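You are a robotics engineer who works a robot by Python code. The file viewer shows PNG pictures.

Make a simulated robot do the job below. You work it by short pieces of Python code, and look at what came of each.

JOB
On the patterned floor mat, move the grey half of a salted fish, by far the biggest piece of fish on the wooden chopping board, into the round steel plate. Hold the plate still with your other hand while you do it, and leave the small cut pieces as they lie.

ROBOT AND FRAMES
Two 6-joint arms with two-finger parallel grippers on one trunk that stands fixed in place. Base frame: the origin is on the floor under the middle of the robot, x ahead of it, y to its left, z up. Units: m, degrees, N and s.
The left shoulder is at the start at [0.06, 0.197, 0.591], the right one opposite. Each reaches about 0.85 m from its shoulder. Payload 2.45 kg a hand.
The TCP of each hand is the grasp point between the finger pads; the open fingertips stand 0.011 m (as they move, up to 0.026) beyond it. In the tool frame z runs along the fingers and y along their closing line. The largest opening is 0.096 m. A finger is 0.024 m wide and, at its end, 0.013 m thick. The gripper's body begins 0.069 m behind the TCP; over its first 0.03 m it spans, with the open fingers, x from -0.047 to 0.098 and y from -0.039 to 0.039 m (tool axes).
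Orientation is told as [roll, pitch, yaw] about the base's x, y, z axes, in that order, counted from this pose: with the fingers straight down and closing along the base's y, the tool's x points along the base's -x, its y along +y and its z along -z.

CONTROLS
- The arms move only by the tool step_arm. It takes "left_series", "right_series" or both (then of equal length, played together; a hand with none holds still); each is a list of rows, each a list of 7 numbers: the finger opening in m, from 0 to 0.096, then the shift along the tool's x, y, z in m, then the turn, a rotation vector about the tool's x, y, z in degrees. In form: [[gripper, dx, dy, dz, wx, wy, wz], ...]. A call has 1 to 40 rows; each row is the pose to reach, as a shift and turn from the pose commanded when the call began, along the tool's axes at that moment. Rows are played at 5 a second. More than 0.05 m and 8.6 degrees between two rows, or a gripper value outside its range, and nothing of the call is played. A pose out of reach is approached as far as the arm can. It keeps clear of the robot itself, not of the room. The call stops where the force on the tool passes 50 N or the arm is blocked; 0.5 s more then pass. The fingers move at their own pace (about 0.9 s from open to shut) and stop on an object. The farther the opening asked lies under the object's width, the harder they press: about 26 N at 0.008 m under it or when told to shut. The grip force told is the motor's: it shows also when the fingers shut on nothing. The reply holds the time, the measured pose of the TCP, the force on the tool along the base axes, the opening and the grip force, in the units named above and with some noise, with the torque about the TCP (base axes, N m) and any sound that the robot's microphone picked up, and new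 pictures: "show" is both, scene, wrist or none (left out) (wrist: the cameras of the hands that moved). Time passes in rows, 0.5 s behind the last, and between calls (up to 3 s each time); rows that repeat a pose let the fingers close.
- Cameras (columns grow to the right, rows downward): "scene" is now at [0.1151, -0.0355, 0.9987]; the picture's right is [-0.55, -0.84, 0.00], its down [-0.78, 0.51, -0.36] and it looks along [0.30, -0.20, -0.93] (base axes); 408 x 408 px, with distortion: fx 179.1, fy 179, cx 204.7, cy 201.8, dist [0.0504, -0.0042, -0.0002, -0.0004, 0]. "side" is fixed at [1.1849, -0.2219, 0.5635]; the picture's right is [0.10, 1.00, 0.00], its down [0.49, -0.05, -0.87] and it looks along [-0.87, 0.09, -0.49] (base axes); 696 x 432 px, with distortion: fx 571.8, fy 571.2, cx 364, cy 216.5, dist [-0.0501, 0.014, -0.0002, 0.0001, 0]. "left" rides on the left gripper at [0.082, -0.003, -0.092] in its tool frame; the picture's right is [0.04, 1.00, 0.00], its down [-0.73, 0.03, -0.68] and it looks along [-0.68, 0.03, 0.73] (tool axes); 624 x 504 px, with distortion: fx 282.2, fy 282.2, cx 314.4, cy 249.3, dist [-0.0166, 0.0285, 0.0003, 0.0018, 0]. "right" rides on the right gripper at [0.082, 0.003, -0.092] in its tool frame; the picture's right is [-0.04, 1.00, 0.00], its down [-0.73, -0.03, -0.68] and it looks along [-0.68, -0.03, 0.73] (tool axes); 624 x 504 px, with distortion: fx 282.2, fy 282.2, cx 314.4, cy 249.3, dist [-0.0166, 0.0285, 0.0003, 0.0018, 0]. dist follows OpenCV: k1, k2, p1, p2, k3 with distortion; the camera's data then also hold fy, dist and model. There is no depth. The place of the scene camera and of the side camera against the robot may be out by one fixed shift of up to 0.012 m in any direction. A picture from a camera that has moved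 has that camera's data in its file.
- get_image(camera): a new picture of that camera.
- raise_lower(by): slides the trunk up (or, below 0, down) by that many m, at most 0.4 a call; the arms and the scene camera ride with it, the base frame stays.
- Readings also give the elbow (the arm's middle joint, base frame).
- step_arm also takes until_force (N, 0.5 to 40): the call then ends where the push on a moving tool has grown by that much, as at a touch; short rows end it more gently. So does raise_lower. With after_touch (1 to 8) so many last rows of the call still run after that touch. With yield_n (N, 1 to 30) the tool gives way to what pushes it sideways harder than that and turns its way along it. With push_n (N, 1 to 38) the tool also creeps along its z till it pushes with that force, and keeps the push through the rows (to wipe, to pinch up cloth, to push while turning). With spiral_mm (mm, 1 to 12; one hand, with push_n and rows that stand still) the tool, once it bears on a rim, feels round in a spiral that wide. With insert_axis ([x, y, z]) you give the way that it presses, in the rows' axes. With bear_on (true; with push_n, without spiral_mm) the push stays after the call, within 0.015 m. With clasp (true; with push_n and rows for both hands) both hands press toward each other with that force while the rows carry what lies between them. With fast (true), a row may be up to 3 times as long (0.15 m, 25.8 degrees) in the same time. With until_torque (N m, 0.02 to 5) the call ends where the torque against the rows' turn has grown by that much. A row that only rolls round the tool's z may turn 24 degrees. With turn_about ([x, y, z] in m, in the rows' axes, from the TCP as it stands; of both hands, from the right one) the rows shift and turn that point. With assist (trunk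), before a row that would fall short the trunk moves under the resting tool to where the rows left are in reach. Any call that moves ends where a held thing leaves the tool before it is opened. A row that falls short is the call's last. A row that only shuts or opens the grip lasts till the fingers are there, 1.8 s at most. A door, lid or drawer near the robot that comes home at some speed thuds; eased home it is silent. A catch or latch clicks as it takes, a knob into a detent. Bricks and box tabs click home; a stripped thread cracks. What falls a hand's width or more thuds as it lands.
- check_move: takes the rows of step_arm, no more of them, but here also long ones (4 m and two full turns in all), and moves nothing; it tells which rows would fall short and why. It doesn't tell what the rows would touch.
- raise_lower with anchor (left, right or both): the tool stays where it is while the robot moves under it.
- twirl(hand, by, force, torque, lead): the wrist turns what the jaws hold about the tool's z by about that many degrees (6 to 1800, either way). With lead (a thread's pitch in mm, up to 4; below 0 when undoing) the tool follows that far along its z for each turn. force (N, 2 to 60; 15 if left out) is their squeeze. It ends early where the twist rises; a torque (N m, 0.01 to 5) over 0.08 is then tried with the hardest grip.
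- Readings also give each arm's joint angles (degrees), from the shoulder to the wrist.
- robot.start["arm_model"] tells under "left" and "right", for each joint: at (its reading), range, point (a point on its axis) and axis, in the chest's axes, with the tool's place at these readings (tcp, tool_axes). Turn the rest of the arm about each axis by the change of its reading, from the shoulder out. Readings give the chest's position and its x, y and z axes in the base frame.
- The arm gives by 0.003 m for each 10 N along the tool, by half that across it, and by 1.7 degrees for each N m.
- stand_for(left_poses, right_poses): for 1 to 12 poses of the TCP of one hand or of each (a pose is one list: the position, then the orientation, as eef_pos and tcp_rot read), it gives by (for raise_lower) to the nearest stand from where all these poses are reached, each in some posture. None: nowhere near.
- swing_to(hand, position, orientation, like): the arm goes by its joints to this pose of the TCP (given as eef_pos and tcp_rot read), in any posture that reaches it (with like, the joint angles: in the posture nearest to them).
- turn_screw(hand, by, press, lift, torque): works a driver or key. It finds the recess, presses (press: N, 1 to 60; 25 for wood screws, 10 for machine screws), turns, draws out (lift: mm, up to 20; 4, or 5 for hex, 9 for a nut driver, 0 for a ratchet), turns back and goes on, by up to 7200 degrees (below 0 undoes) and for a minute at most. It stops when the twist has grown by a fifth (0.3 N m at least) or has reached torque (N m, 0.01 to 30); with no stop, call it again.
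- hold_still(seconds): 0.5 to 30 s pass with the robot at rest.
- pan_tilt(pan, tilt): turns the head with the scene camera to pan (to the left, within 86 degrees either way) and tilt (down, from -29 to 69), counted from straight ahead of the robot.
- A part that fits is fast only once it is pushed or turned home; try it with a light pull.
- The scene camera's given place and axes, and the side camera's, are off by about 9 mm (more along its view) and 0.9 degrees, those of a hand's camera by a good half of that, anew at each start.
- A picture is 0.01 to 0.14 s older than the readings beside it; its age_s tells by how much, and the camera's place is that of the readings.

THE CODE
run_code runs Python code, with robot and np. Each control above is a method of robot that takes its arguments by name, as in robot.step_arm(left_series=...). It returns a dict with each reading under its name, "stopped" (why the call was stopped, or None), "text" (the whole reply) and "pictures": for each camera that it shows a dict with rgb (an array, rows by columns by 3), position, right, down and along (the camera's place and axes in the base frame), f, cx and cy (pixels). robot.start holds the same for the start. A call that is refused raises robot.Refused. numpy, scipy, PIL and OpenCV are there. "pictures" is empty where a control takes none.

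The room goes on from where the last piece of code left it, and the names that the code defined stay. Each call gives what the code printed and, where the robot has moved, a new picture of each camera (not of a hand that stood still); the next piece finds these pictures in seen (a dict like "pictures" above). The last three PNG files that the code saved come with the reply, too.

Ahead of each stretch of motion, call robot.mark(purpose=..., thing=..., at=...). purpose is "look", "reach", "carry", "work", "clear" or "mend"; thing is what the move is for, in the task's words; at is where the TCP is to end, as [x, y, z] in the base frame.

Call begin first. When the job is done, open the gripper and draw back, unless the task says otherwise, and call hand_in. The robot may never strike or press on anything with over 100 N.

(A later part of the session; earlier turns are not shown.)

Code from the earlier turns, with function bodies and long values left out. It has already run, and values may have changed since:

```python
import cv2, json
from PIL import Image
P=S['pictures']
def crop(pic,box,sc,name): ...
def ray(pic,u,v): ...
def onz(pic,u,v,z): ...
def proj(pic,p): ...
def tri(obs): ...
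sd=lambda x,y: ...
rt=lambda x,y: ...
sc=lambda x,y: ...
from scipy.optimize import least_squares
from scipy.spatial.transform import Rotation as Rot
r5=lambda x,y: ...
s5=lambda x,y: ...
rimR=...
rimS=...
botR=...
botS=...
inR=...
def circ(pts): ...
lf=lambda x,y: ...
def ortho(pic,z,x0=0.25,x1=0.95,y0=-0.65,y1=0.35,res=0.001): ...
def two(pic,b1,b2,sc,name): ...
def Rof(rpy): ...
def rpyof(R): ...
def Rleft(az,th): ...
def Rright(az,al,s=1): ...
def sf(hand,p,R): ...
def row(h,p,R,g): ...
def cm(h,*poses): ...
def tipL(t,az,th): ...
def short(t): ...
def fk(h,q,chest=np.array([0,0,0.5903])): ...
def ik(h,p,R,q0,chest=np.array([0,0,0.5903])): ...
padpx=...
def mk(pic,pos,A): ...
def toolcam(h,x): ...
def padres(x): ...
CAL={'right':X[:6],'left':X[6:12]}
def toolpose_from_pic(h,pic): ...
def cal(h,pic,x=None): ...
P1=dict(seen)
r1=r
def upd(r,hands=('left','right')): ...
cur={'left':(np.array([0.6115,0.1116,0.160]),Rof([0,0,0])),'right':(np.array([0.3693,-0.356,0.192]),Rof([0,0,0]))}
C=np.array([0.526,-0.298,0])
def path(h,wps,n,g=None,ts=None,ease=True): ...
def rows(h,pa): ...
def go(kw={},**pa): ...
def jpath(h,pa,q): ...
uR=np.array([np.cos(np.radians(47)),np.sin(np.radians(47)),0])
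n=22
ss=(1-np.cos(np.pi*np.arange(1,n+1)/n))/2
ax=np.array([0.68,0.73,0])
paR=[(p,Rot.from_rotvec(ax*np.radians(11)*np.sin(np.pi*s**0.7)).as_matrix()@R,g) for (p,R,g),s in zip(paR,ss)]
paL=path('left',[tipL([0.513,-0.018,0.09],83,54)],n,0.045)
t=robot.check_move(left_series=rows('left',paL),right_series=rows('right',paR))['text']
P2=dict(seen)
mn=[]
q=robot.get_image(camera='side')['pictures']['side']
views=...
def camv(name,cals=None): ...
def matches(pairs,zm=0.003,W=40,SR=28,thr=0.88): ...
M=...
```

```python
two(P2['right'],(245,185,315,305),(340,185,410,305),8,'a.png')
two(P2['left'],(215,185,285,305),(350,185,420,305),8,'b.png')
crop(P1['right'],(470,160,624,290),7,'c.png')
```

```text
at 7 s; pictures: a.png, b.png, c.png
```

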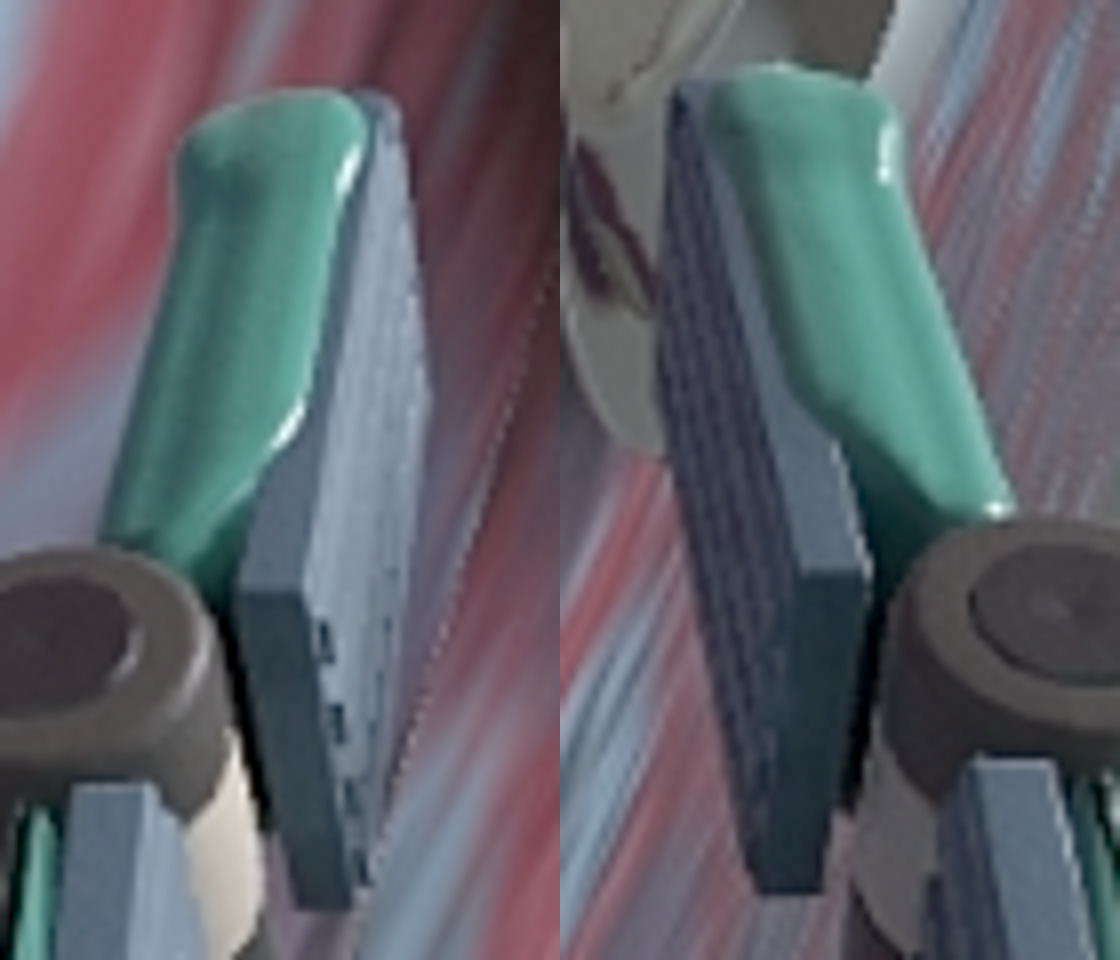

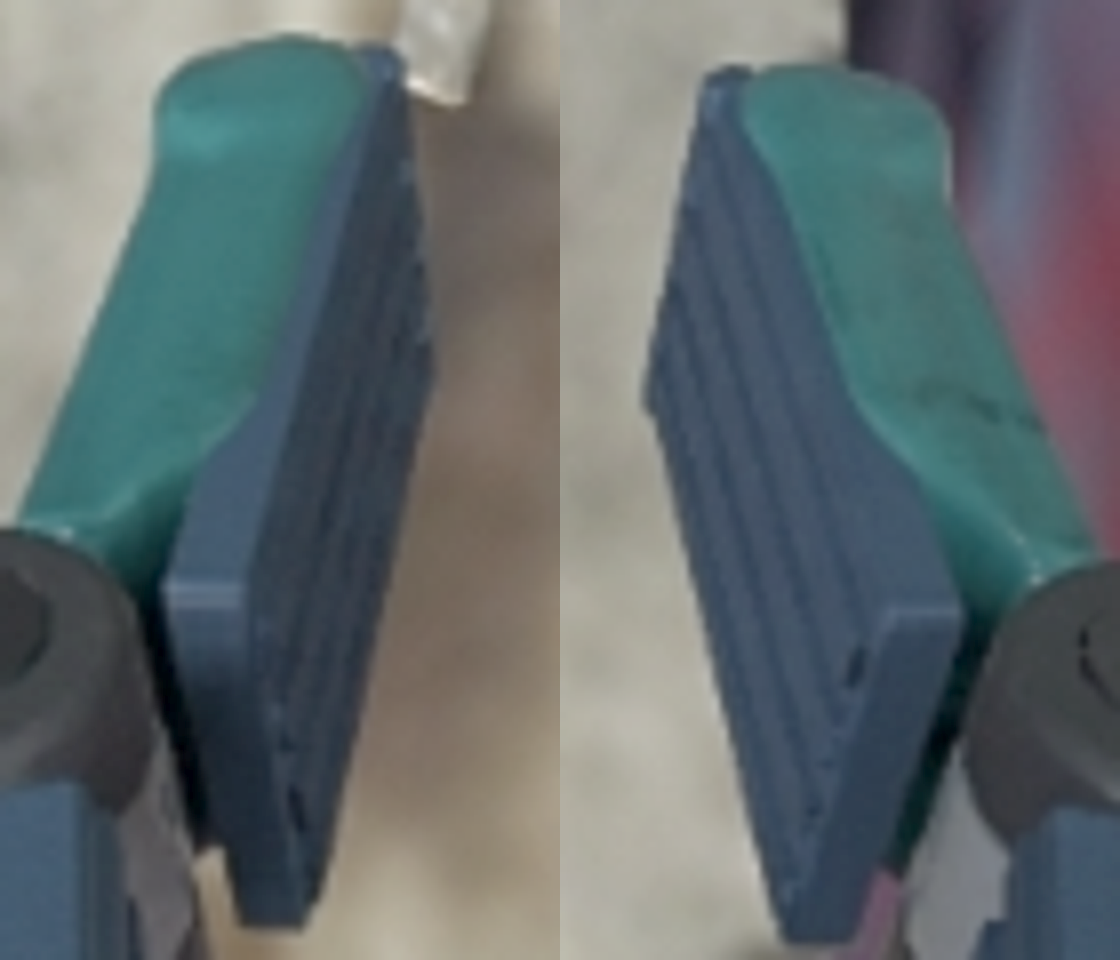

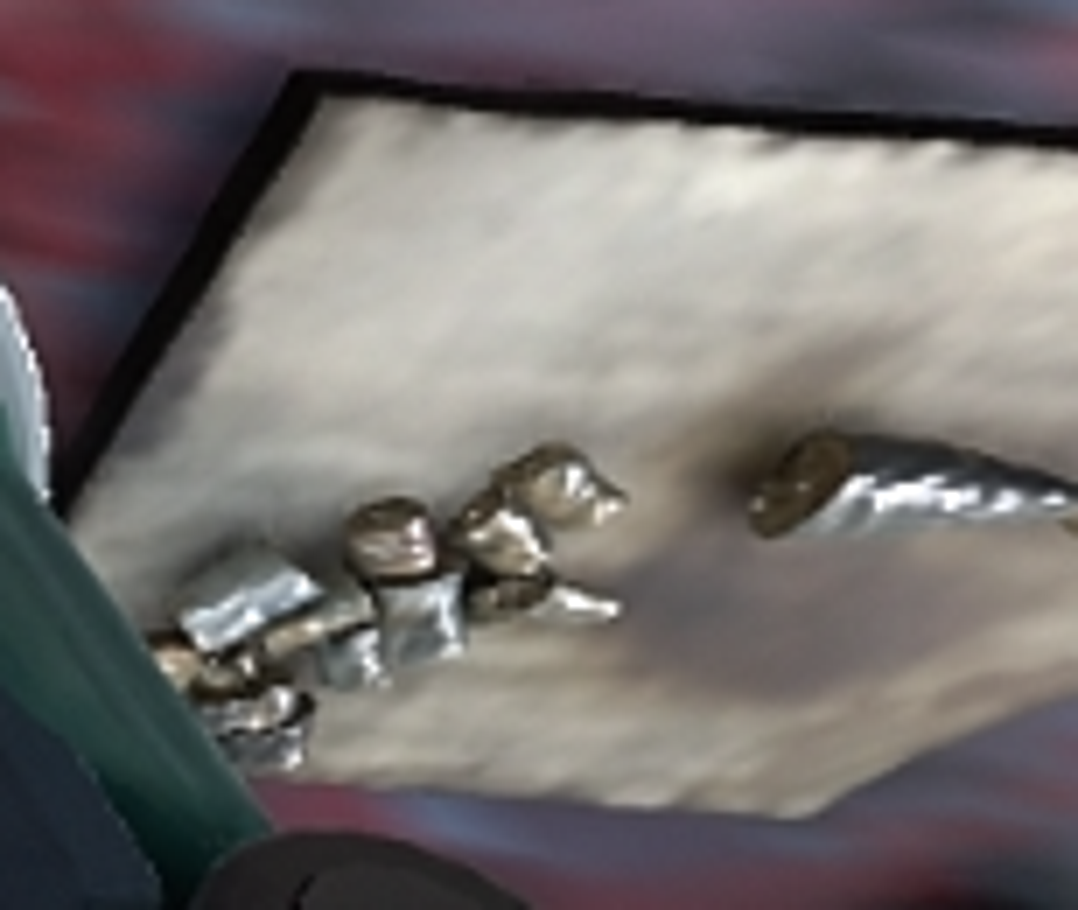

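```python
def pp(a,b,o1,o2,oy,s): return np.array([(o1+x/s-.5,oy+y/s-.5) for x,y in a]+[(o2+(x-560)/s-.5,oy+y/s-.5) for x,y in b])
padobs=[('right',0.0962,padpx['right']),('left',0.0959,padpx['left']),
 ('right',0.028,pp([(398,95),(433,400),(302,592),(355,905)],[(670,85),(656,385),(800,575),(757,890)],245,340,185,8)),
 ('left',0.0453,pp([(402,50),(438,372),(245,598),(308,922)],[(703,78),(644,400),(890,612),(785,938)],215,350,185,8))]
f5=lambda L:np.array([(165+x/5-.5,270+y/5-.5) for x,y in L]);f3=lambda L:np.array([(x/3-.5,y/3-.5) for x,y in L]);f4=lambda L:np.array([(300+x/4-.5,y/4-.5) for x,y in L])
circobs=[('R0',0,0,np.array(rimR)),('S0',0,0,np.array(rimS)),('R0',0,1,np.array(inR)),('R0',0,2,np.array(botR)),('S0',0,2,np.array(botS)),
 ('S2',1,0,f5([(600,109),(780,128),(930,210),(1015,320),(1036,410),(1000,540),(920,630),(845,682),(690,750),(545,772),(400,765),(260,722),(140,630),(80,490),(125,340),(210,245),(350,162),(480,122)])),
 ('S2',1,2,f5([(600,281),(750,300),(860,440),(820,580),(690,668),(550,692),(355,630),(275,510),(340,372),(470,298)])),
 ('L2',1,0,f3([(62,2),(120,72),(200,140),(300,193),(400,221),(500,229),(600,222),(700,193),(810,130),(880,66),(924,2)])),
 ('L2',1,1,f3([(190,35),(250,95),(320,140),(410,169),(540,185),(650,167),(750,115),(820,52)])),
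 ('R2',1,0,f4([(355,8),(300,90),(262,185),(218,310),(183,460),(160,620),(150,760),(160,900),(195,965),(360,715),(405,570),(437,410),(455,240),(454,100),(430,10)])),
 ('R2',1,1,f4([(360,105),(400,140),(414,230),(413,370),(398,500),(365,645),(320,770)])),
 ('R2',1,2,f4([(275,232),(315,280),(328,420),(315,540),(285,660),(240,750)]))]
r7=lambda x,y:(470+x/7-.5,160+y/7-.5)
ptobs=[[('S0',sd(120,106)[1:]),('R0',rt(292,115)[1:]),('R1',r7(320,97)),('L2',f3([(1151,257)])[0])],
       [('S0',sd(758,424)[1:]),('R0',rt(697,700)[1:]),('L0',lf(622,256)[1:]),('L1',(185.5,105.5)),('R1',r7(810,818))],
       [('S0',sd(106,410)[1:]),('L2',f3([(648,243)])[0])],
       [('S0',sd(1030,266)[1:]),('L0',lf(944,33)[1:]),('L1',(315,17))]]
def nd(pic,uv):
    K=np.array([[pic['f'],0,pic['cx']],[0,pic['fy'],pic['cy']],[0,0,1]])
    a=cv2.undistortPoints(np.array(uv,float).reshape(-1,1,2),K,np.array(pic['dist'],float))[:,0];return np.c_[a,np.ones(len(a))]
def onzs(c,n,z):
    d=n@np.array([c['right'],c['down'],c['along']]);return c['position']+d*((z-c['position'][2])/d[:,2])[:,None]
G={}
for a,b,ua,ub in M: G.setdefault((a,b),[]).append((ua,ub))
G={k:(nd(views[k[0]][1],[x[0] for x in v]),nd(views[k[1]][1],[x[1] for x in v])) for k,v in G.items()}
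HV=['R0','R1','R2','L0','L1','L2']
def unpack(x):
    cals={h:x[6*i:6*i+6] for i,h in enumerate(('right','left','side','scene'))}
    cams={n:camv(n,cals) for n in views}
    for i,n in enumerate(HV):
        d=x[50+6*i:56+6*i];c=cams[n];cams[n]=mk(c,c['position']+d[:3],Rot.from_rotvec(d[3:]).as_matrix()@np.c_[c['right'],c['down'],c['along']])
    return cals,cams
def res(x,verbose=False):
    cals,cams=unpack(x);zm,zb=x[24:26];cen=x[26:30].reshape(2,2);rz=x[30:36].reshape(3,2);wt,wb,L,z0,z1,z2,dh,dh2=x[36:44]
    r={}
    r['prior']=np.concatenate([np.r_[cals[h][:3]/a,cals[h][3:]/np.radians(b)] for h,a,b in(('right',.0035,.4),('left',.0035,.4),('side',.008,.6),('scene',.008,.6))]+[[(z0-0.011)/.0007,dh/.0005,dh2/.0005,(z1-0.0255)/.001],x[44:50]])
    r['pose']=(x[50:].reshape(-1,6)/np.r_[[.0008]*3,[np.radians(.12)]*3]).ravel()
    for (a,b),(na,nb) in G.items():
        s=(0.003 if 'C' in a+b or 'R2' in a else 0.002)*max(1,np.sqrt(len(na)/15))
        r[a+b]=((onzs(cams[a],na,zm)-onzs(cams[b],nb,zm))[:,:2]/s).ravel()
    for k,((h,g,uv),zt) in enumerate(zip(padobs,(z0,z0,z1,z2))):
        pts=np.array([[sx*w,sy*(g/2+e),z] for sy in(-1,1) for z,w,e in ((zt,wt,dh),(zt-L,wb,dh2)) for sx in(1,-1)])
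        r['pad%d'%k]=((proj(toolcam(h,cals[h]),pts)-uv)/0.7).ravel()
    for n,ci,ri,uv in circobs:
        c=cams[n];a=np.linspace(0,2*np.pi,121)
        E=proj(c,np.c_[cen[ci][0]+rz[ri,0]*np.cos(a),cen[ci][1]+rz[ri,0]*np.sin(a),np.full(121,rz[ri,1])])
        A,B=E[:-1],E[1:];j=np.linalg.norm(uv[:,None]-(A+B)[None]/2,axis=2).argmin(1);t=(B-A)[j];d=uv-A[j]
        r['c'+n+str(ri)]=(t[:,0]*d[:,1]-t[:,1]*d[:,0])/np.linalg.norm(t,axis=1)/(0.7 if ri<2 else 1.5)
    for k,o in enumerate(ptobs):
        W=np.array([onz(cams[n],*uv,zb) for n,uv in o]);r['p%d'%k]=((W-W.mean(0))[:,:2]/0.001).ravel()
    if verbose: print({k:round(float(np.sqrt(np.median(v**2))),2) for k,v in r.items()})
    return np.concatenate(list(r.values()))
x0=np.r_[CAL['right'],CAL['left'],np.zeros(12),0.003,0.015,0.526,-0.298,0.61,-0.28,0.121,0.034,0.102,0.028,0.076,0.007,0.011,0.012,0.043,0.011,0.025,0.024,0,0,np.zeros(42)]
s=least_squares(res,x0,loss='soft_l1',x_scale=0.002,max_nfev=25);s=least_squares(res,s.x,loss='cauchy',f_scale=1.5,x_scale=0.002,max_nfev=25);X=s.x;res(X,True)
sig=np.sqrt(np.diag(np.linalg.pinv(s.jac.T@s.jac)))
cals,cams=unpack(X)
for h,v in cals.items(): print(h,v[:3],np.degrees(v[3:]))
print('mat,board',X[24:26],sig[24:26]);print('centres',X[26:30],sig[26:30]);print('rings',X[30:36],sig[30:36]);print('pad',X[36:44])
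print('board pts',[np.mean([onz(cams[n],*uv,X[25]) for n,uv in o],0) for o in ptobs])
print('tail root',tri([(cams['L2'],*f3([(930,795)])[0]),(cams['R0'],*rt(862,437)[1:]),(cams['S0'],*sd(637,212)[1:])]))
print('cut centre',tri([(cams['L2'],*f3([(931,619)])[0]),(cams['R0'],*rt(663,420)[1:]),(cams['R1'],*r7(800,485)),(cams['S0'],*sd(487,211)[1:])]))
```

```text
{'prior': 0.5, 'pose': 0.21, 'R0R1': 0.05, 'R0S0': 0.12, 'R1S0': 0.15, 'R0L0': 0.35, 'R0L2': 0.13, 'R1L2': 0.23, 'L0L1': 0.17, 'L0S0': 0.23, 'L2S2': 0.13, 'L0L2': 0.21, 'R2R0': 0.11, 'R2R1': 0.1, 'R0C2': 0.14, 'L0C2': 0.14, 'L2C2': 0.09, 'S2C2': 0.06, 'C0C2': 0.03, 'pad0': 0.4, 'pad1': 0.5, 'pad2': 0.42, 'pad3': 0.58, 'cR00': 0.5, 'cS00': 0.8, 'cR01': 0.21, 'cR02': 0.39, 'cS02': 0.35, 'cS20': 0.72, 'cS22': 0.44, 'cL20': 0.27, 'cL21': 0.8, 'cR20': 0.37, 'cR21': 0.62, 'cR22': 0.38, 'p0': 0.25, 'p1': 0.28, 'p2': 0.22, 'p3': 0.78}
right [ 0.0023 -0.0032 -0.0003] [0.3536 0.381  0.2144]
left [-0.0022 -0.001   0.0065] [-0.4428 -0.457   0.261 ]
side [-0.0024 -0.0059 -0.0067] [ 0.0639 -0.2176 -0.0661]
scene [-0.0008 -0.0037 -0.0093] [ 0.7565  0.2562 -0.0858]
mat,board [0.0008 0.0097] [0.0008 0.0009]
centres [ 0.5317 -0.3007  0.6044 -0.2842] [0.0008 0.0006 0.0008 0.0006]
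rings [0.1246 0.0284 0.105  0.0227 0.0785 0.0026] [0.0003 0.0008 0.0003 0.0008 0.0005 0.001 ]
pad [0.0119 0.0115 0.0424 0.0094 0.0252 0.0241 0.0004 0.002 ]
board pts [array([ 0.4375, -0.1538,  0.0097]), array([0.604 , 0.0098, 0.0097]), array([ 0.5801, -0.1708,  0.0097]), array([0.5473, 0.1091, 0.0097])]
tail root (array([ 0.5168, -0.0041,  0.0167]), [0.0003, 0.0004, 0.0004])
cut centre (array([ 0.5111, -0.0489,  0.016 ]), [0.0006, 0.0004, 0.0001, 0.0003])
at 7 s; pictures: none, as the robot has not moved
```

```python
CAL=cals;C=np.array([X[28],X[29],0])
U=lambda az:np.array([np.cos(np.radians(az)),np.sin(np.radians(az)),0])
for uv in [(892,617),(973,617),(897,690),(968,690),(890,840),(969,845),(812,594),(912,533)]:
    print(uv,onz(cams['L2'],*f3([uv])[0],0.016))
pre=[tipL([0.56,-0.15,0.07],100,54)]
for z in (0.028,):
 for th in (50,54,58,62):
  out=[]
  for az in (108,113,118,123):
    lo,hi=0.03,0.11;why=''
    for it in range(5):
        m=(lo+hi)/2;t=short(cm('left',*pre,tipL(C+U(az)*m+[0,0,z],az,th)))
        if t=='OK':hi=m
        else: lo=m;why=t
    out.append((az,round(hi,3),why))
  print(z,th,out)
def tipR(r,z,az,al):
    R=Rright(az,al);return C-U(az)*r+[0,0,z]-0.0255*R[:,2],R
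for az in (30,38,47):
    print('right',az,[(al,short(cm('right',tipR(0.14,0.035,az,al),tipR(0.108,0.023,az,al)))) for al in (16,20,24)])
```

```text
(892, 617) [ 0.5214 -0.0506  0.016 ]
(973, 617) [ 0.501  -0.0486  0.016 ]
(897, 690) [ 0.522  -0.0314  0.016 ]
(968, 690) [ 0.5043 -0.0297  0.016 ]
(890, 840) [0.5272 0.0056 0.016 ]
(969, 845) [0.5084 0.0087 0.016 ]
(812, 594) [ 0.5411 -0.0587  0.016 ]
(912, 533) [ 0.5142 -0.0728  0.016 ]
0.028 50 [(108, 0.068, 'R0.005'), (113, 0.06, 'B0.003'), (118, 0.06, 'B0.005'), (123, 0.073, 'B0.004')]
0.028 54 [(108, 0.073, 'R0.004'), (113, 0.055, 'R0.005'), (118, 0.055, 'B0.006'), (123, 0.065, 'B0.004')]
0.028 58 [(108, 0.08, 'R0.004'), (113, 0.062, 'R0.004'), (118, 0.055, 'B0.003'), (123, 0.06, 'B0.004')]
0.028 62 [(108, 0.092, 'R0.004'), (113, 0.073, 'R0.005'), (118, 0.06, 'R0.005'), (123, 0.06, 'B0.003')]
right 30 [(16, 'OK'), (20, 'OK'), (24, 'OK')]
right 38 [(16, 'OK'), (20, 'OK'), (24, 'OK')]
right 47 [(16, 'R0.036'), (20, 'OK'), (24, 'OK')]
at 7 s; pictures: scene, side
```

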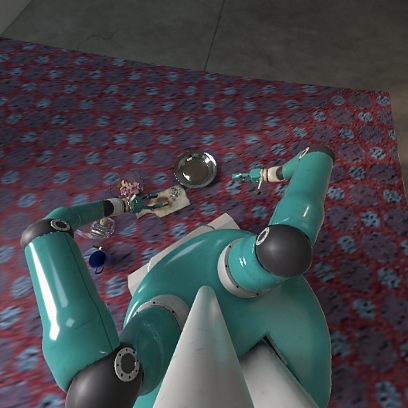

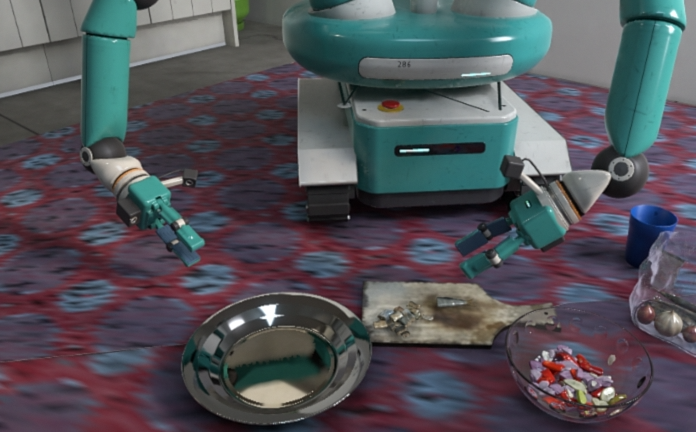

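```python
goal=tipR(0.135,0.031,38,19)
robot.mark(purpose="reach",thing="rim of the round steel plate",at=[float(x) for x in tipR(0.109,0.0228,38,19)[0]])
pa=path('right',[goal],10,0.015)
r3=go(right=pa)
```

```text
clock: 9.7
left_eef_pos: [0.5154, 0.0011, 0.1053]
left_tcp_rot: [-0.4, 53.9, 82.7]
left_contact_force: [0.3, 0.0, -1.0]
left_torque: [0.0, -0.01, -0.03]
left_grip_width: 0.0453
left_gripper_force: 0.1
left_joint angles: [9.8, 89.2, 0.0, 66.8, 46.0, 47.1, 35.3]
left_elbow: [0.3896, 0.2399, 0.4771]
right_eef_pos: [0.4802, -0.3824, 0.0385]
right_tcp_rot: [70.9, 0.0, -51.9]
right_contact_force: [0.0, 0.2, 0.1]
right_torque: [0.01, -0.02, 0.02]
right_grip_width: 0.0144
right_gripper_force: 0.1
right_joint angles: [59.7, 92.5, 0.0, 57.6, 73.7, 63.9, -74.6]
right_elbow: [0.2249, -0.4496, 0.3783]
right joints allow a turn about the tool's z of: [240.0, -90.0]
trunk travel left (down, up): [-0.001, 0.589]
chest position: [-0.0006, -0.0006, 0.5245]
chest axes: [[1.0, 0.0, -0.0007], [0.0, 1.0, 0.0], [0.0007, 0.0, 1.0]]
head pan, tilt: [-33.1, 68.8]
at 10 s; pictures: scene, right, side
```

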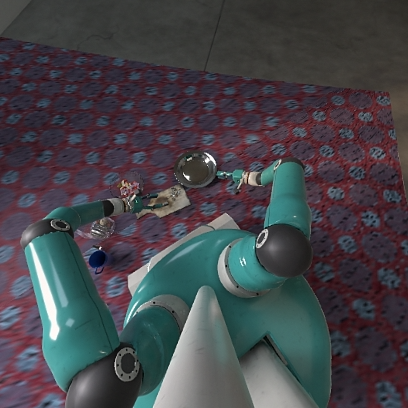

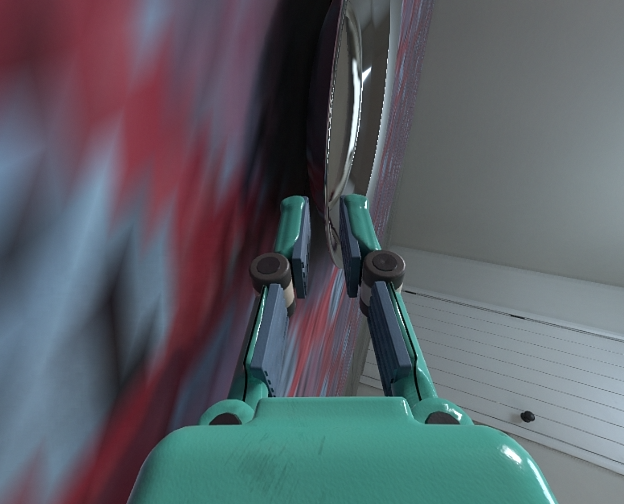

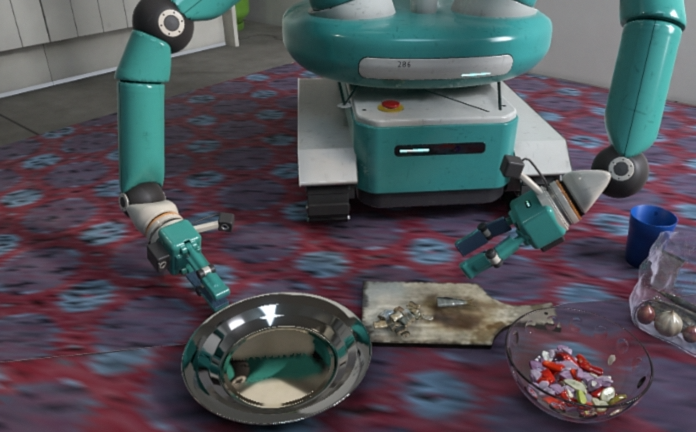

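```python
P3=dict(seen)
def overlay(c,box,scl,name,extra=None):
    im=np.array(Image.fromarray(c['rgb']).crop(box).resize(((box[2]-box[0])*scl,(box[3]-box[1])*scl),Image.BICUBIC))
    im=((im/255.)**0.7*255).astype('u1')
    a=np.radians(np.arange(0,360,4))
    for (r_,z_),col in zip(X[30:36].reshape(3,2),[(255,255,0),(0,255,0),(255,0,255)]):
        for u,v in proj(c,np.c_[C[0]+r_*np.cos(a),C[1]+r_*np.sin(a),np.full(len(a),z_)]):
            cv2.circle(im,(int((u+.5-box[0])*scl),int((v+.5-box[1])*scl)),2,col,-1)
    if extra is not None:
        for u,v in proj(c,np.array(extra)): cv2.circle(im,(int((u+.5-box[0])*scl),int((v+.5-box[1])*scl)),4,(255,0,0),-1)
    Image.fromarray(im).save(name)
overlay(cal('right',P3['right']),(260,60,420,300),5,'a.png',[C-U(38)*0.109+[0,0,0.0228],C-U(38)*0.135+[0,0,0.031]])
```

```text
at 10 s; pictures: a.png
```

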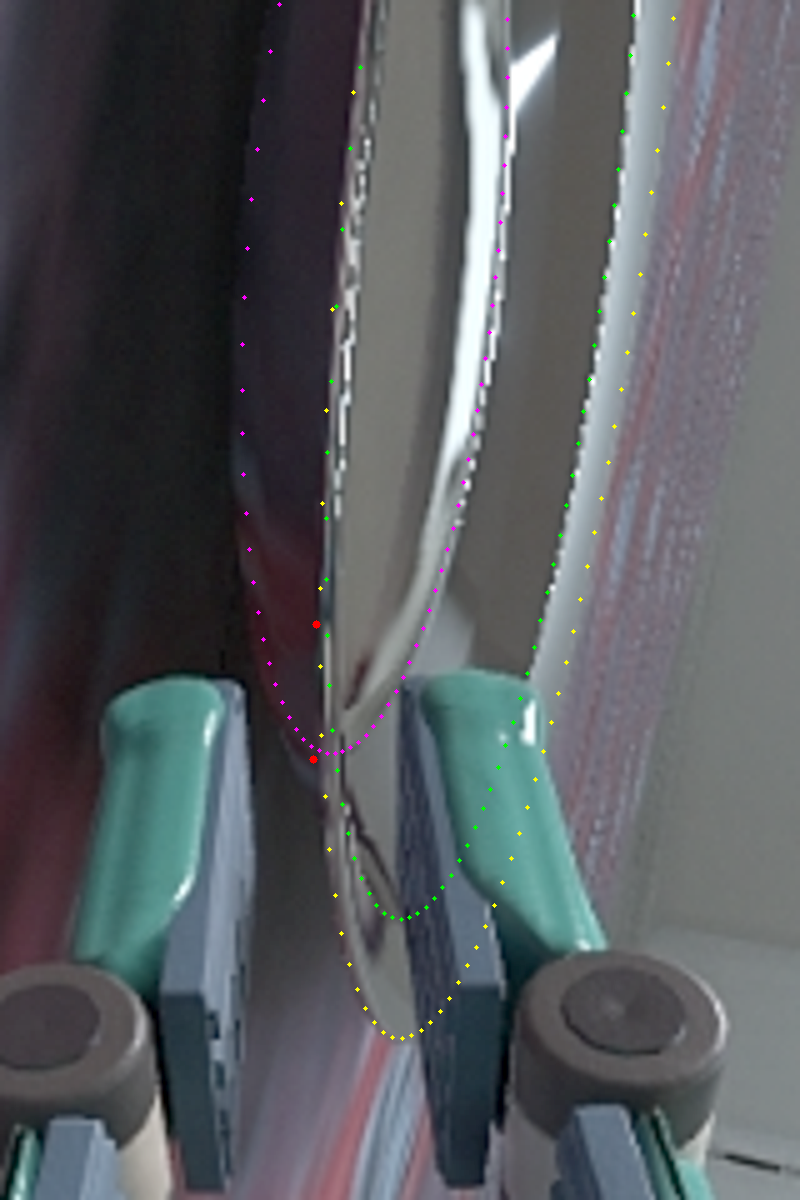

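```python
goal=tipR(0.109,0.0228,38,19)
robot.mark(purpose="reach",thing="rim of the round steel plate, to hold it still",at=[float(x) for x in goal[0]])
pa=path('right',[goal],5)+[(*goal,0.015)]+[(*goal,0.0)]*3
r4=go(right=pa)
```

```text
clock: 12.1
left_eef_pos: [0.5155, 0.0011, 0.1052]
left_tcp_rot: [-0.4, 53.9, 82.7]
left_contact_force: [0.1, 0.2, 0.0]
left_mean force: [-0.24, -0.11, 0.06]
left_torque: [0.0, 0.03, 0.0]
left_grip_width: 0.0453
left_gripper_force: 0.1
left_joint angles: [9.8, 89.2, 0.0, 66.8, 46.0, 47.1, 35.3]
left_elbow: [0.3896, 0.2399, 0.4771]
right_eef_pos: [0.4998, -0.3653, 0.0313]
right_tcp_rot: [70.9, 0.1, -51.9]
right_contact_force: [0.0, -0.1, 0.1]
right_mean force: [0.16, -0.13, -0.01]
right_torque: [0.0, -0.02, 0.02]
right_grip_width: 0.0031
right_gripper_force: 23.3
right_joint angles: [57.1, 95.1, 0.0, 54.5, 75.4, 62.8, -73.5]
right_elbow: [0.2411, -0.432, 0.3691]
right joints allow a turn about the tool's z of: [240.0, -100.0]
trunk travel left (down, up): [-0.001, 0.589]
chest position: [-0.0006, -0.0006, 0.5245]
chest axes: [[1.0, 0.0, -0.0007], [0.0, 1.0, 0.0001], [0.0007, -0.0001, 1.0]]
head pan, tilt: [-33.1, 68.8]
at 12 s; pictures: scene, right, side
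```

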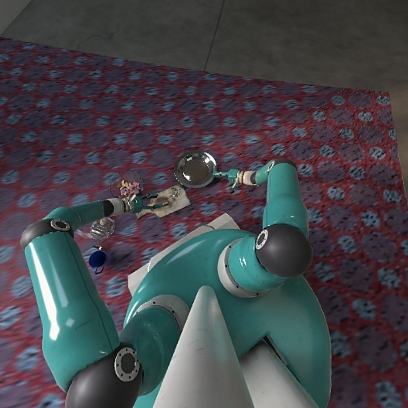

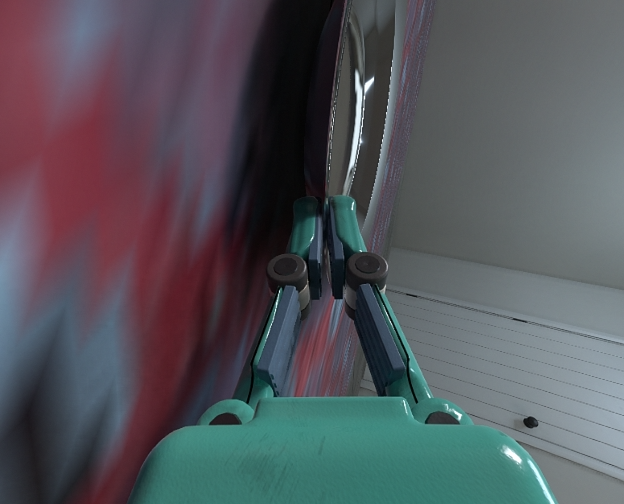

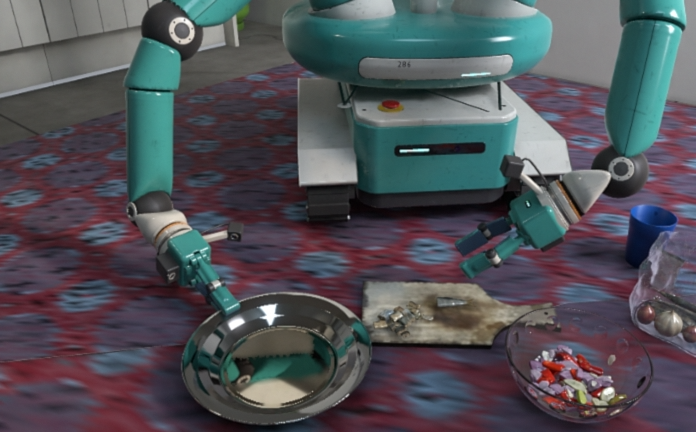

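```python
gp=tipL([0.5123,-0.0385,0.0213],83.5,54)
robot.mark(purpose="reach",thing="grey half of the salted fish",at=[float(x) for x in gp[0]])
pa=path('left',[tipL([0.5125,-0.036,0.04],83.5,54),gp],10,0.036)
r5=go(left=pa)
P5=dict(seen)
```

```text
clock: 14.6
left_eef_pos: [0.5146, -0.0172, 0.0376]
left_tcp_rot: [-0.1, 53.9, 83.3]
left_contact_force: [0.3, 0.6, 0.2]
left_torque: [0.01, -0.06, 0.03]
left_grip_width: 0.0373
left_gripper_force: 0.1
left_joint angles: [10.4, 103.7, 0.0, 48.1, 43.3, 50.2, 39.2]
left_elbow: [0.3713, 0.2126, 0.4026]
right_eef_pos: [0.4999, -0.3654, 0.0314]
right_tcp_rot: [70.9, 0.1, -51.9]
right_contact_force: [1.3, -0.2, -0.1]
right_torque: [-0.01, 0.02, 0.05]
right_grip_width: 0.0031
right_gripper_force: 23.4
right_joint angles: [57.1, 95.1, 0.0, 54.5, 75.4, 62.8, -73.5]
right_elbow: [0.2411, -0.432, 0.3691]
left joints allow a turn about the tool's z of: [210.0, -130.0]
trunk travel left (down, up): [-0.001, 0.589]
chest position: [-0.0006, -0.0006, 0.5245]
chest axes: [[1.0, 0.0, -0.0007], [0.0, 1.0, 0.0001], [0.0007, -0.0001, 1.0]]
head pan, tilt: [-33.1, 68.8]
at 15 s; pictures: scene, left, side
```

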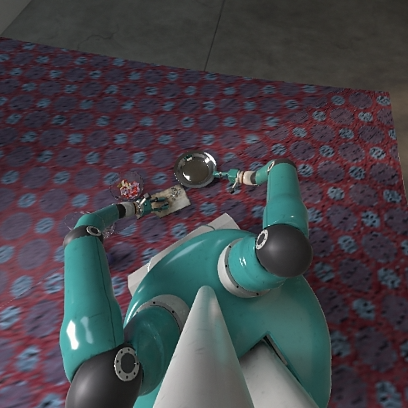

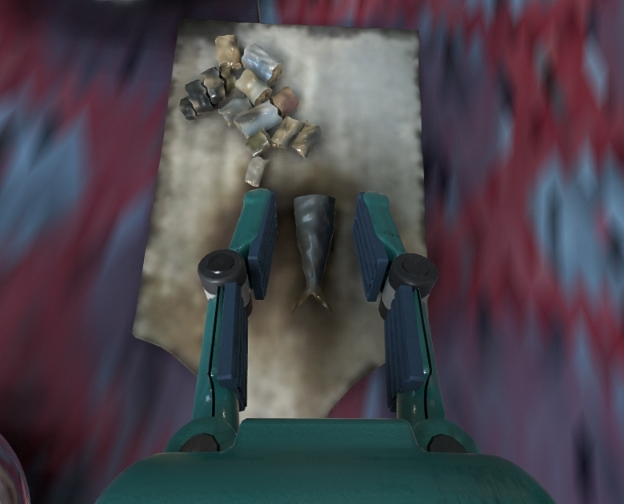

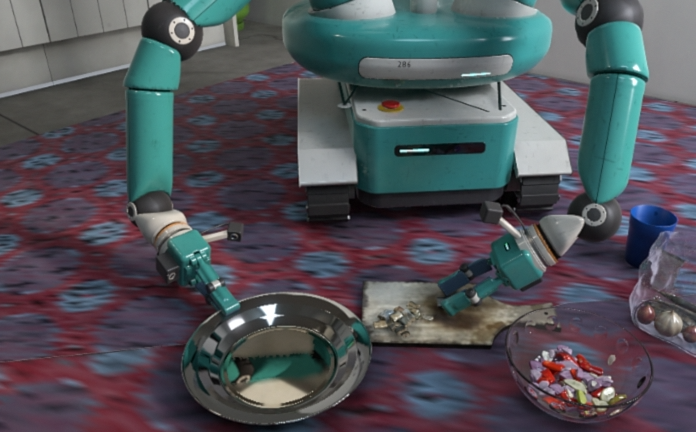

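```python
c5=cal('left',P5['left'])
print(tri([(c5,312.5,290),(cams['L2'],*f3([(930,795)])[0]),(cams['R0'],*rt(862,437)[1:])]))
print([onz(c5,u,v,0.016) for u,v in [(293,199),(335.5,199),(312.5,290)]])
p,R=toolpose_from_pic('left',P5['left'])
print('low corners',[p+R@np.array([-0.012,s*0.0186,0.0248]) for s in(-1,1)],cur['left'][0])
# board height from the two left views
def o2(c,z): return cv2.cvtColor(ortho(c,z,x0=0.445,x1=0.5,y0=-0.15,y1=-0.06,res=0.0005),cv2.COLOR_RGB2GRAY).astype('f4')
print(tri([(c5,419,31),(cams['L2'],*f3([(1151,257)])[0])]))
crop(P5['left'],(220,160,410,330),5,'a.png')
crop(P5['side'],(400,250,520,340),8,'b.png')
```

```text
(array([0.5176, 0.0033, 0.0124]), [0.0107, 0.0082, 0.0038])
[array([ 0.5236, -0.0561,  0.016 ]), array([ 0.4912, -0.0529,  0.016 ]), array([0.5161, 0.014 , 0.016 ])]
low corners [array([ 0.5321, -0.0144,  0.082 ]), array([ 0.4952, -0.0098,  0.0819])] [ 0.5146 -0.0184  0.036 ]
(array([0.522 , 0.0232, 0.2218]), [0.0, 0.0])
at 15 s; pictures: a.png, b.png
```

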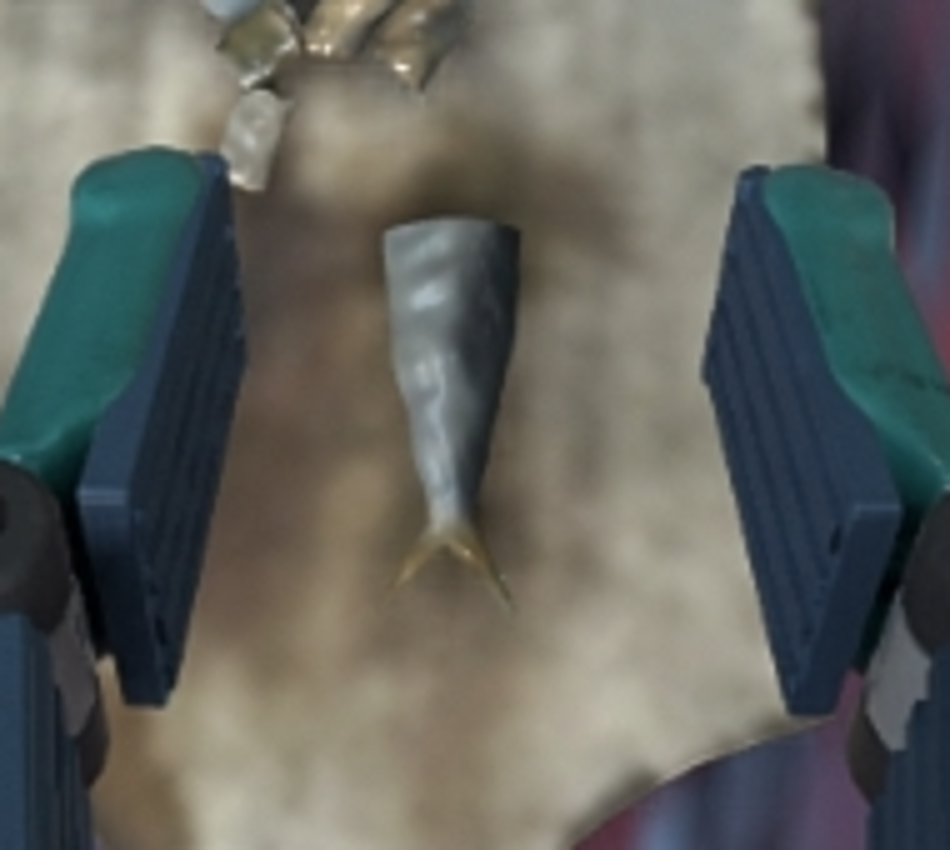

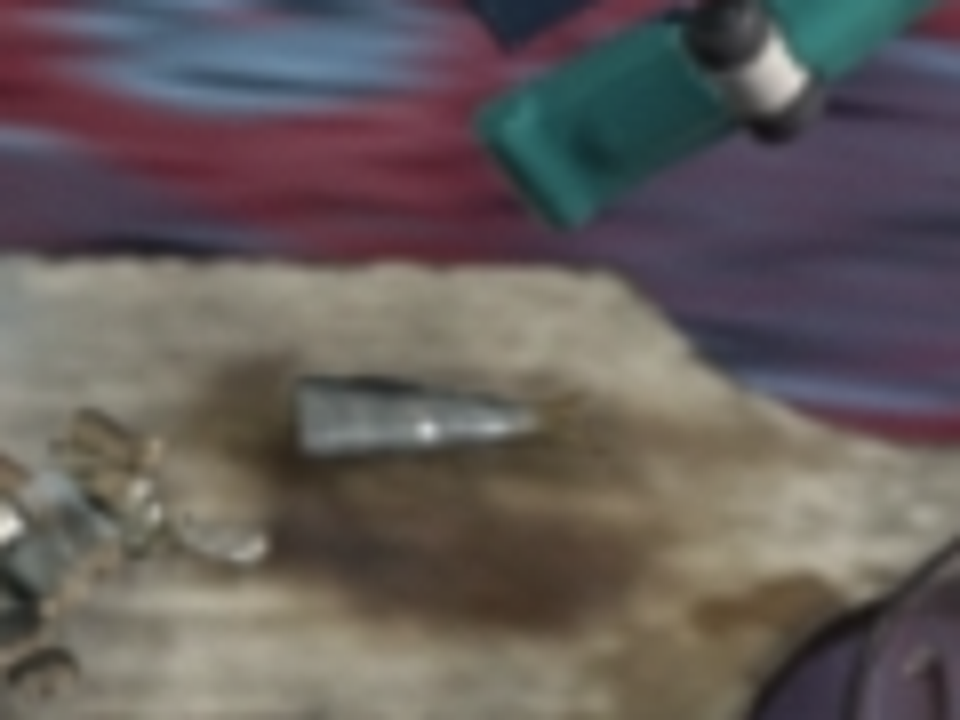

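```python
P5={k:robot.get_image(camera=k)['pictures'][k] for k in('left','side')}
c5=cal('left',P5['left'])
print(tri([(c5,312.5,290),(cams['L2'],*f3([(930,795)])[0]),(cams['R0'],*rt(862,437)[1:])]))
print([onz(c5,u,v,0.016) for u,v in [(293,199),(335.5,199),(312.5,290)]])
p,R=toolpose_from_pic('left',P5['left'])
print(p,'low corners',[p+R@np.array([-0.012,s*0.0186,0.0248]) for s in(-1,1)],cur['left'][0])
print(tri([(c5,419,31),(cams['L2'],*f3([(1151,257)])[0])]))
crop(P5['left'],(220,160,410,330),5,'a.png')
crop(P5['side'],(400,250,520,340),8,'b.png')
```

```text
(array([ 0.5168, -0.0038,  0.0164]), [0.0008, 0.0005, 0.0005])
[array([ 0.5218, -0.049 ,  0.016 ]), array([ 0.5006, -0.0471,  0.016 ]), array([ 0.5166, -0.003 ,  0.016 ])]
[ 0.514  -0.0192  0.0356] low corners [array([ 0.5309, -0.0343,  0.0113]), array([ 0.494 , -0.0299,  0.0113])] [ 0.5146 -0.0184  0.036 ]
(array([ 0.4333, -0.1603,  0.0015]), [0.0008, 0.0008])
at 15 s; pictures: a.png, b.png
```

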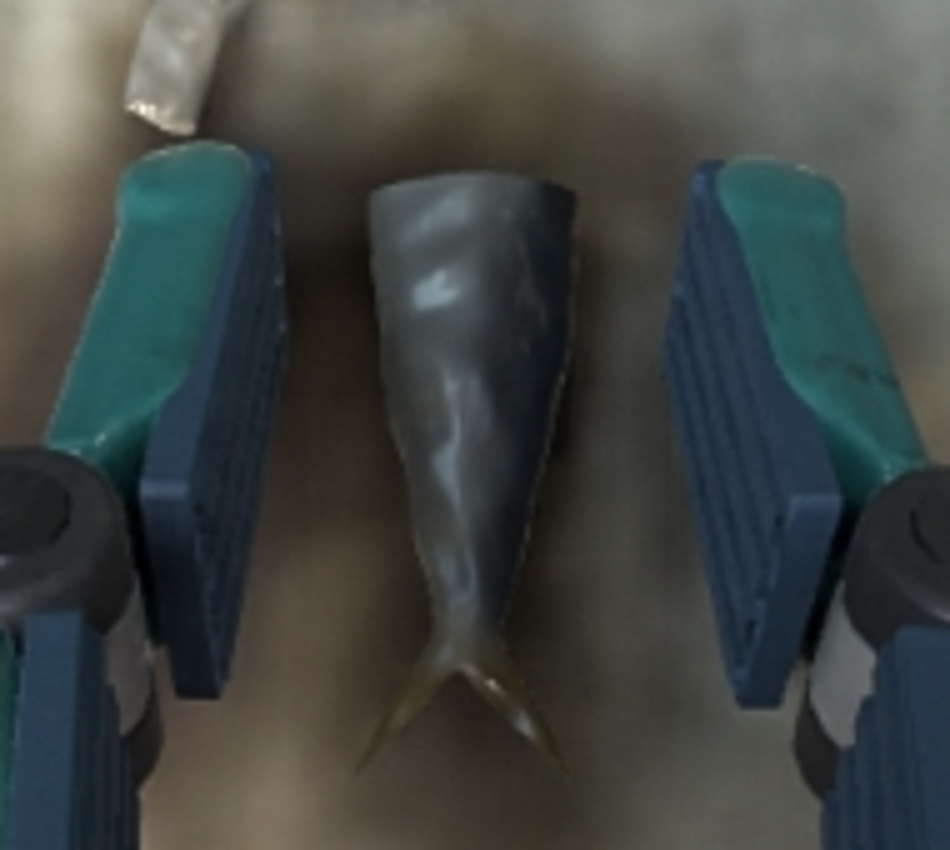

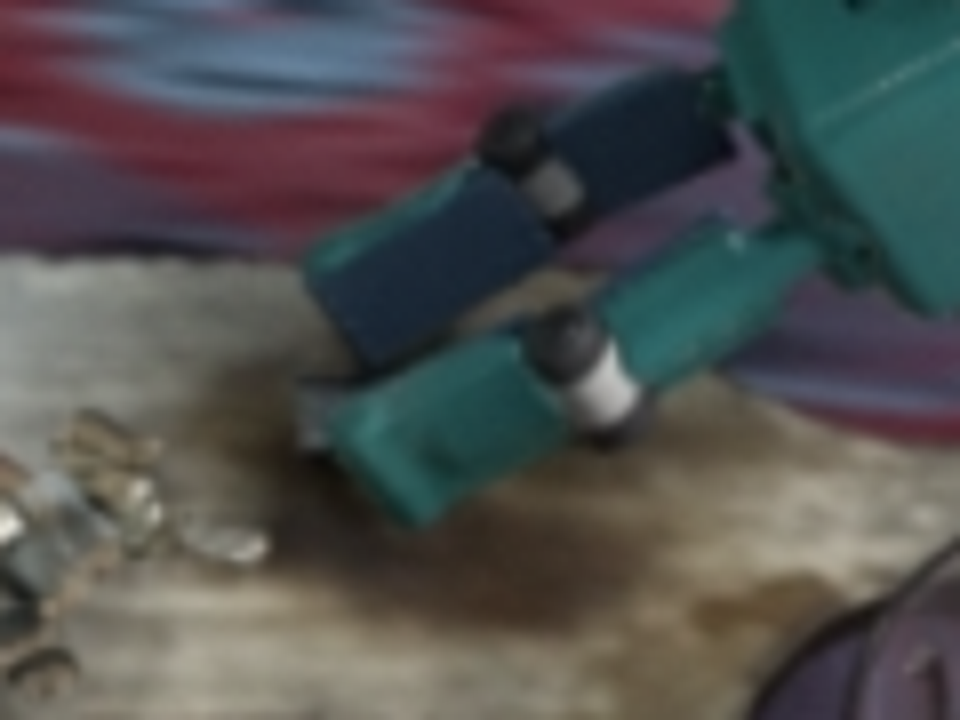

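```python
r6=go(left=[(*gp,0.026),(*gp,0.018),(*gp,0.0135),(*gp,0.0135)])
```

```text
clock: 16.3
left_eef_pos: [0.5151, -0.017, 0.0379]
left_tcp_rot: [0.2, 53.9, 83.6]
left_contact_force: [-0.4, 0.2, -0.3]
left_mean force: [-0.05, 0.01, 0.09]
left_torque: [0.03, -0.01, 0.0]
left_grip_width: 0.0174
left_gripper_force: 10.5
left_joint angles: [10.4, 103.8, 0.0, 47.8, 43.1, 50.4, 39.6]
left_elbow: [0.3731, 0.2145, 0.3989]
right_eef_pos: [0.4999, -0.3654, 0.0314]
right_tcp_rot: [70.9, 0.1, -51.9]
right_contact_force: [-0.2, 0.8, 0.2]
right_mean force: [-0.1, 0.07, -0.05]
right_torque: [0.01, -0.01, 0.02]
right_grip_width: 0.0031
right_gripper_force: 23.5
right_joint angles: [57.1, 95.1, 0.0, 54.5, 75.4, 62.8, -73.5]
right_elbow: [0.2411, -0.432, 0.3691]
left joints allow a turn about the tool's z of: [210.0, -130.0]
trunk travel left (down, up): [-0.001, 0.589]
chest position: [-0.0006, -0.0006, 0.5245]
chest axes: [[1.0, 0.0, -0.0007], [0.0, 1.0, 0.0001], [0.0007, -0.0001, 1.0]]
head pan, tilt: [-33.1, 68.8]
at 16 s; pictures: scene, left, side
```

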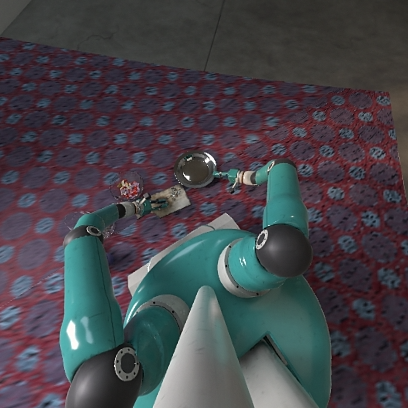

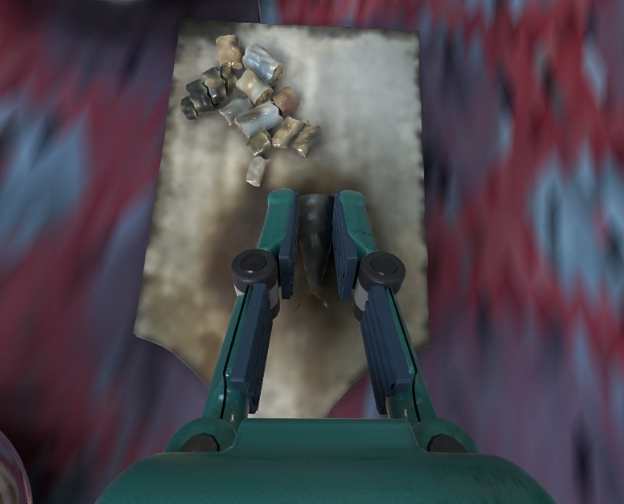

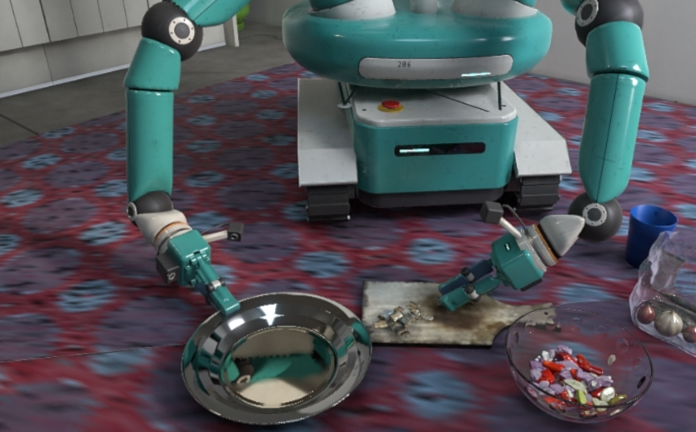

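```python
print('top piece',tri([(c5,254,87),(cams['L2'],*f3([(803,388)])[0]),(cams['S0'],*sd(283,280)[1:])]))
print('blue piece',tri([(c5,262,62),(cams['L2'],*f3([(820,338)])[0]),(cams['R1'],*r7(250,595))]))
pre=[tipL([0.55,-0.15,0.07],103,54)]
for th in (52,54,56):
  out=[]
  for az in (113,115,117,119):
    lo,hi=0.045,0.069;why=''
    for it in range(4):
        m=(lo+hi)/2;t=short(cm('left',*pre,tipL(C+U(az)*m+[0,0,0.025],az,th)))
        if t=='OK':hi=m
        else: lo=m;why=t
    out.append((az,round(hi,4),why))
  print(th,out)
rel=C+U(116)*0.057
paC=path('left',[tipL([0.513,-0.042,0.055],84,54),tipL([0.54,-0.13,0.078],99,54),tipL(rel+U(116)*0.008+[0,0,0.056],114,54),tipL(rel+[0,0,0.026],116,54)],26)
print(robot.check_move(left_series=rows('left',paC))['text'])
jpath('left',paC,np.array(r6['left_joint angles']))
```

```text
top piece (array([ 0.5382, -0.1151,  0.017 ]), [0.0012, 0.0012, 0.0002])
blue piece (array([ 0.5326, -0.1299,  0.0168]), [0.0006, 0.0011, 0.0005])
52 [(113, 0.0585, 'B0.003'), (115, 0.0585, 'B0.003'), (117, 0.06, 'B0.003'), (119, 0.0615, 'B0.003')]
54 [(113, 0.0585, 'R0.004'), (115, 0.0555, 'B0.005'), (117, 0.057, 'B0.003'), (119, 0.06, 'B0.003')]
56 [(113, 0.0615, 'R0.004'), (115, 0.0555, 'R0.004'), (117, 0.054, 'B0.005'), (119, 0.0585, 'B0.003')]
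every row is in reach
left 1 [ 10. 103.   0.  49.  44.  50.  39.] 0.0 [0.535 0.16  0.172]
left 3 [10. 99.  0. 55. 46. 48. 38.] 0.0 [0.534 0.158 0.189]
left 5 [ 9. 96.  0. 60. 49. 46. 36.] 0.0 [0.531 0.155 0.203]
left 7 [ 7. 95.  0. 64. 55. 42. 33.] 0.0 [0.523 0.141 0.212]
left 9 [ 3. 94.  0. 67. 65. 38. 30.] 0.0 [0.517 0.113 0.219]
left 11 [-1. 95. -0. 67. 75. 35. 27.] 0.0 [0.511 0.079 0.223]
left 13 [-5. 97. -0. 65. 85. 32. 25.] 0.0 [0.506 0.046 0.222]
left 15 [ -9. 101.   0.  61.  92.  29.  25.] 0.0 [0.503 0.01  0.218]
left 17 [-12. 104.   0.  55.  98.  27.  26.] 0.0 [ 0.5   -0.02   0.211]
left 19 [-14. 108.   0.  50. 102.  24.  26.] 0.0 [ 0.496 -0.04   0.203]
left 21 [-15. 111.   0.  44. 102.  23.  29.] 0.0 [ 0.494 -0.049  0.191]
left 23 [-15. 116.   0.  37.  97.  22.  35.] 0.0 [ 0.492 -0.053  0.176]
left 25 [-15. 117.   0.  34.  95.  22.  38.] 0.0 [ 0.492 -0.054  0.171]
at 16 s; pictures: scene, side
```

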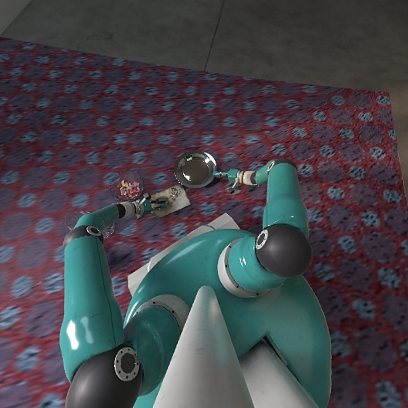

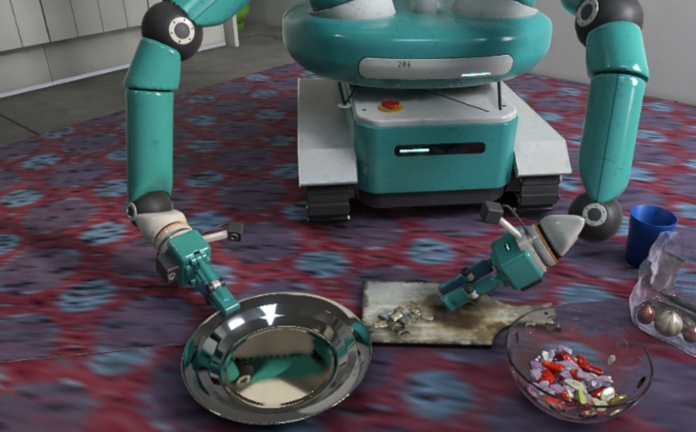

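```python
robot.mark(purpose="carry",thing="grey half of the salted fish, into the round steel plate",at=[float(x) for x in paC[-1][0]])
r7=go(left=paC)
```

```text
clock: 22.0
left_eef_pos: [0.5703, -0.2161, 0.0393]
left_tcp_rot: [0.2, 53.9, 116.2]
left_contact_force: [-0.3, -0.1, 0.4]
left_torque: [-0.02, 0.01, -0.01]
left_grip_width: 0.0174
left_gripper_force: 9.7
left_joint angles: [-14.9, 116.9, 0.0, 35.3, 95.9, 22.0, 36.4]
left_elbow: [0.3319, 0.0697, 0.3819]
right_eef_pos: [0.4998, -0.3654, 0.0314]
right_tcp_rot: [70.9, 0.0, -51.9]
right_contact_force: [0.8, -0.1, -0.9]
right_torque: [-0.02, 0.03, 0.04]
right_grip_width: 0.0031
right_gripper_force: 23.3
right_joint angles: [57.1, 95.1, 0.0, 54.5, 75.4, 62.8, -73.5]
right_elbow: [0.24, -0.4327, 0.3701]
left joints allow a turn about the tool's z of: [200.0, -130.0]
trunk travel left (down, up): [-0.001, 0.589]
chest position: [-0.0006, -0.0006, 0.5245]
chest axes: [[1.0, 0.0, -0.0007], [0.0, 1.0, 0.0001], [0.0007, -0.0001, 1.0]]
head pan, tilt: [-33.1, 68.8]
at 22 s; pictures: scene, left, side
```

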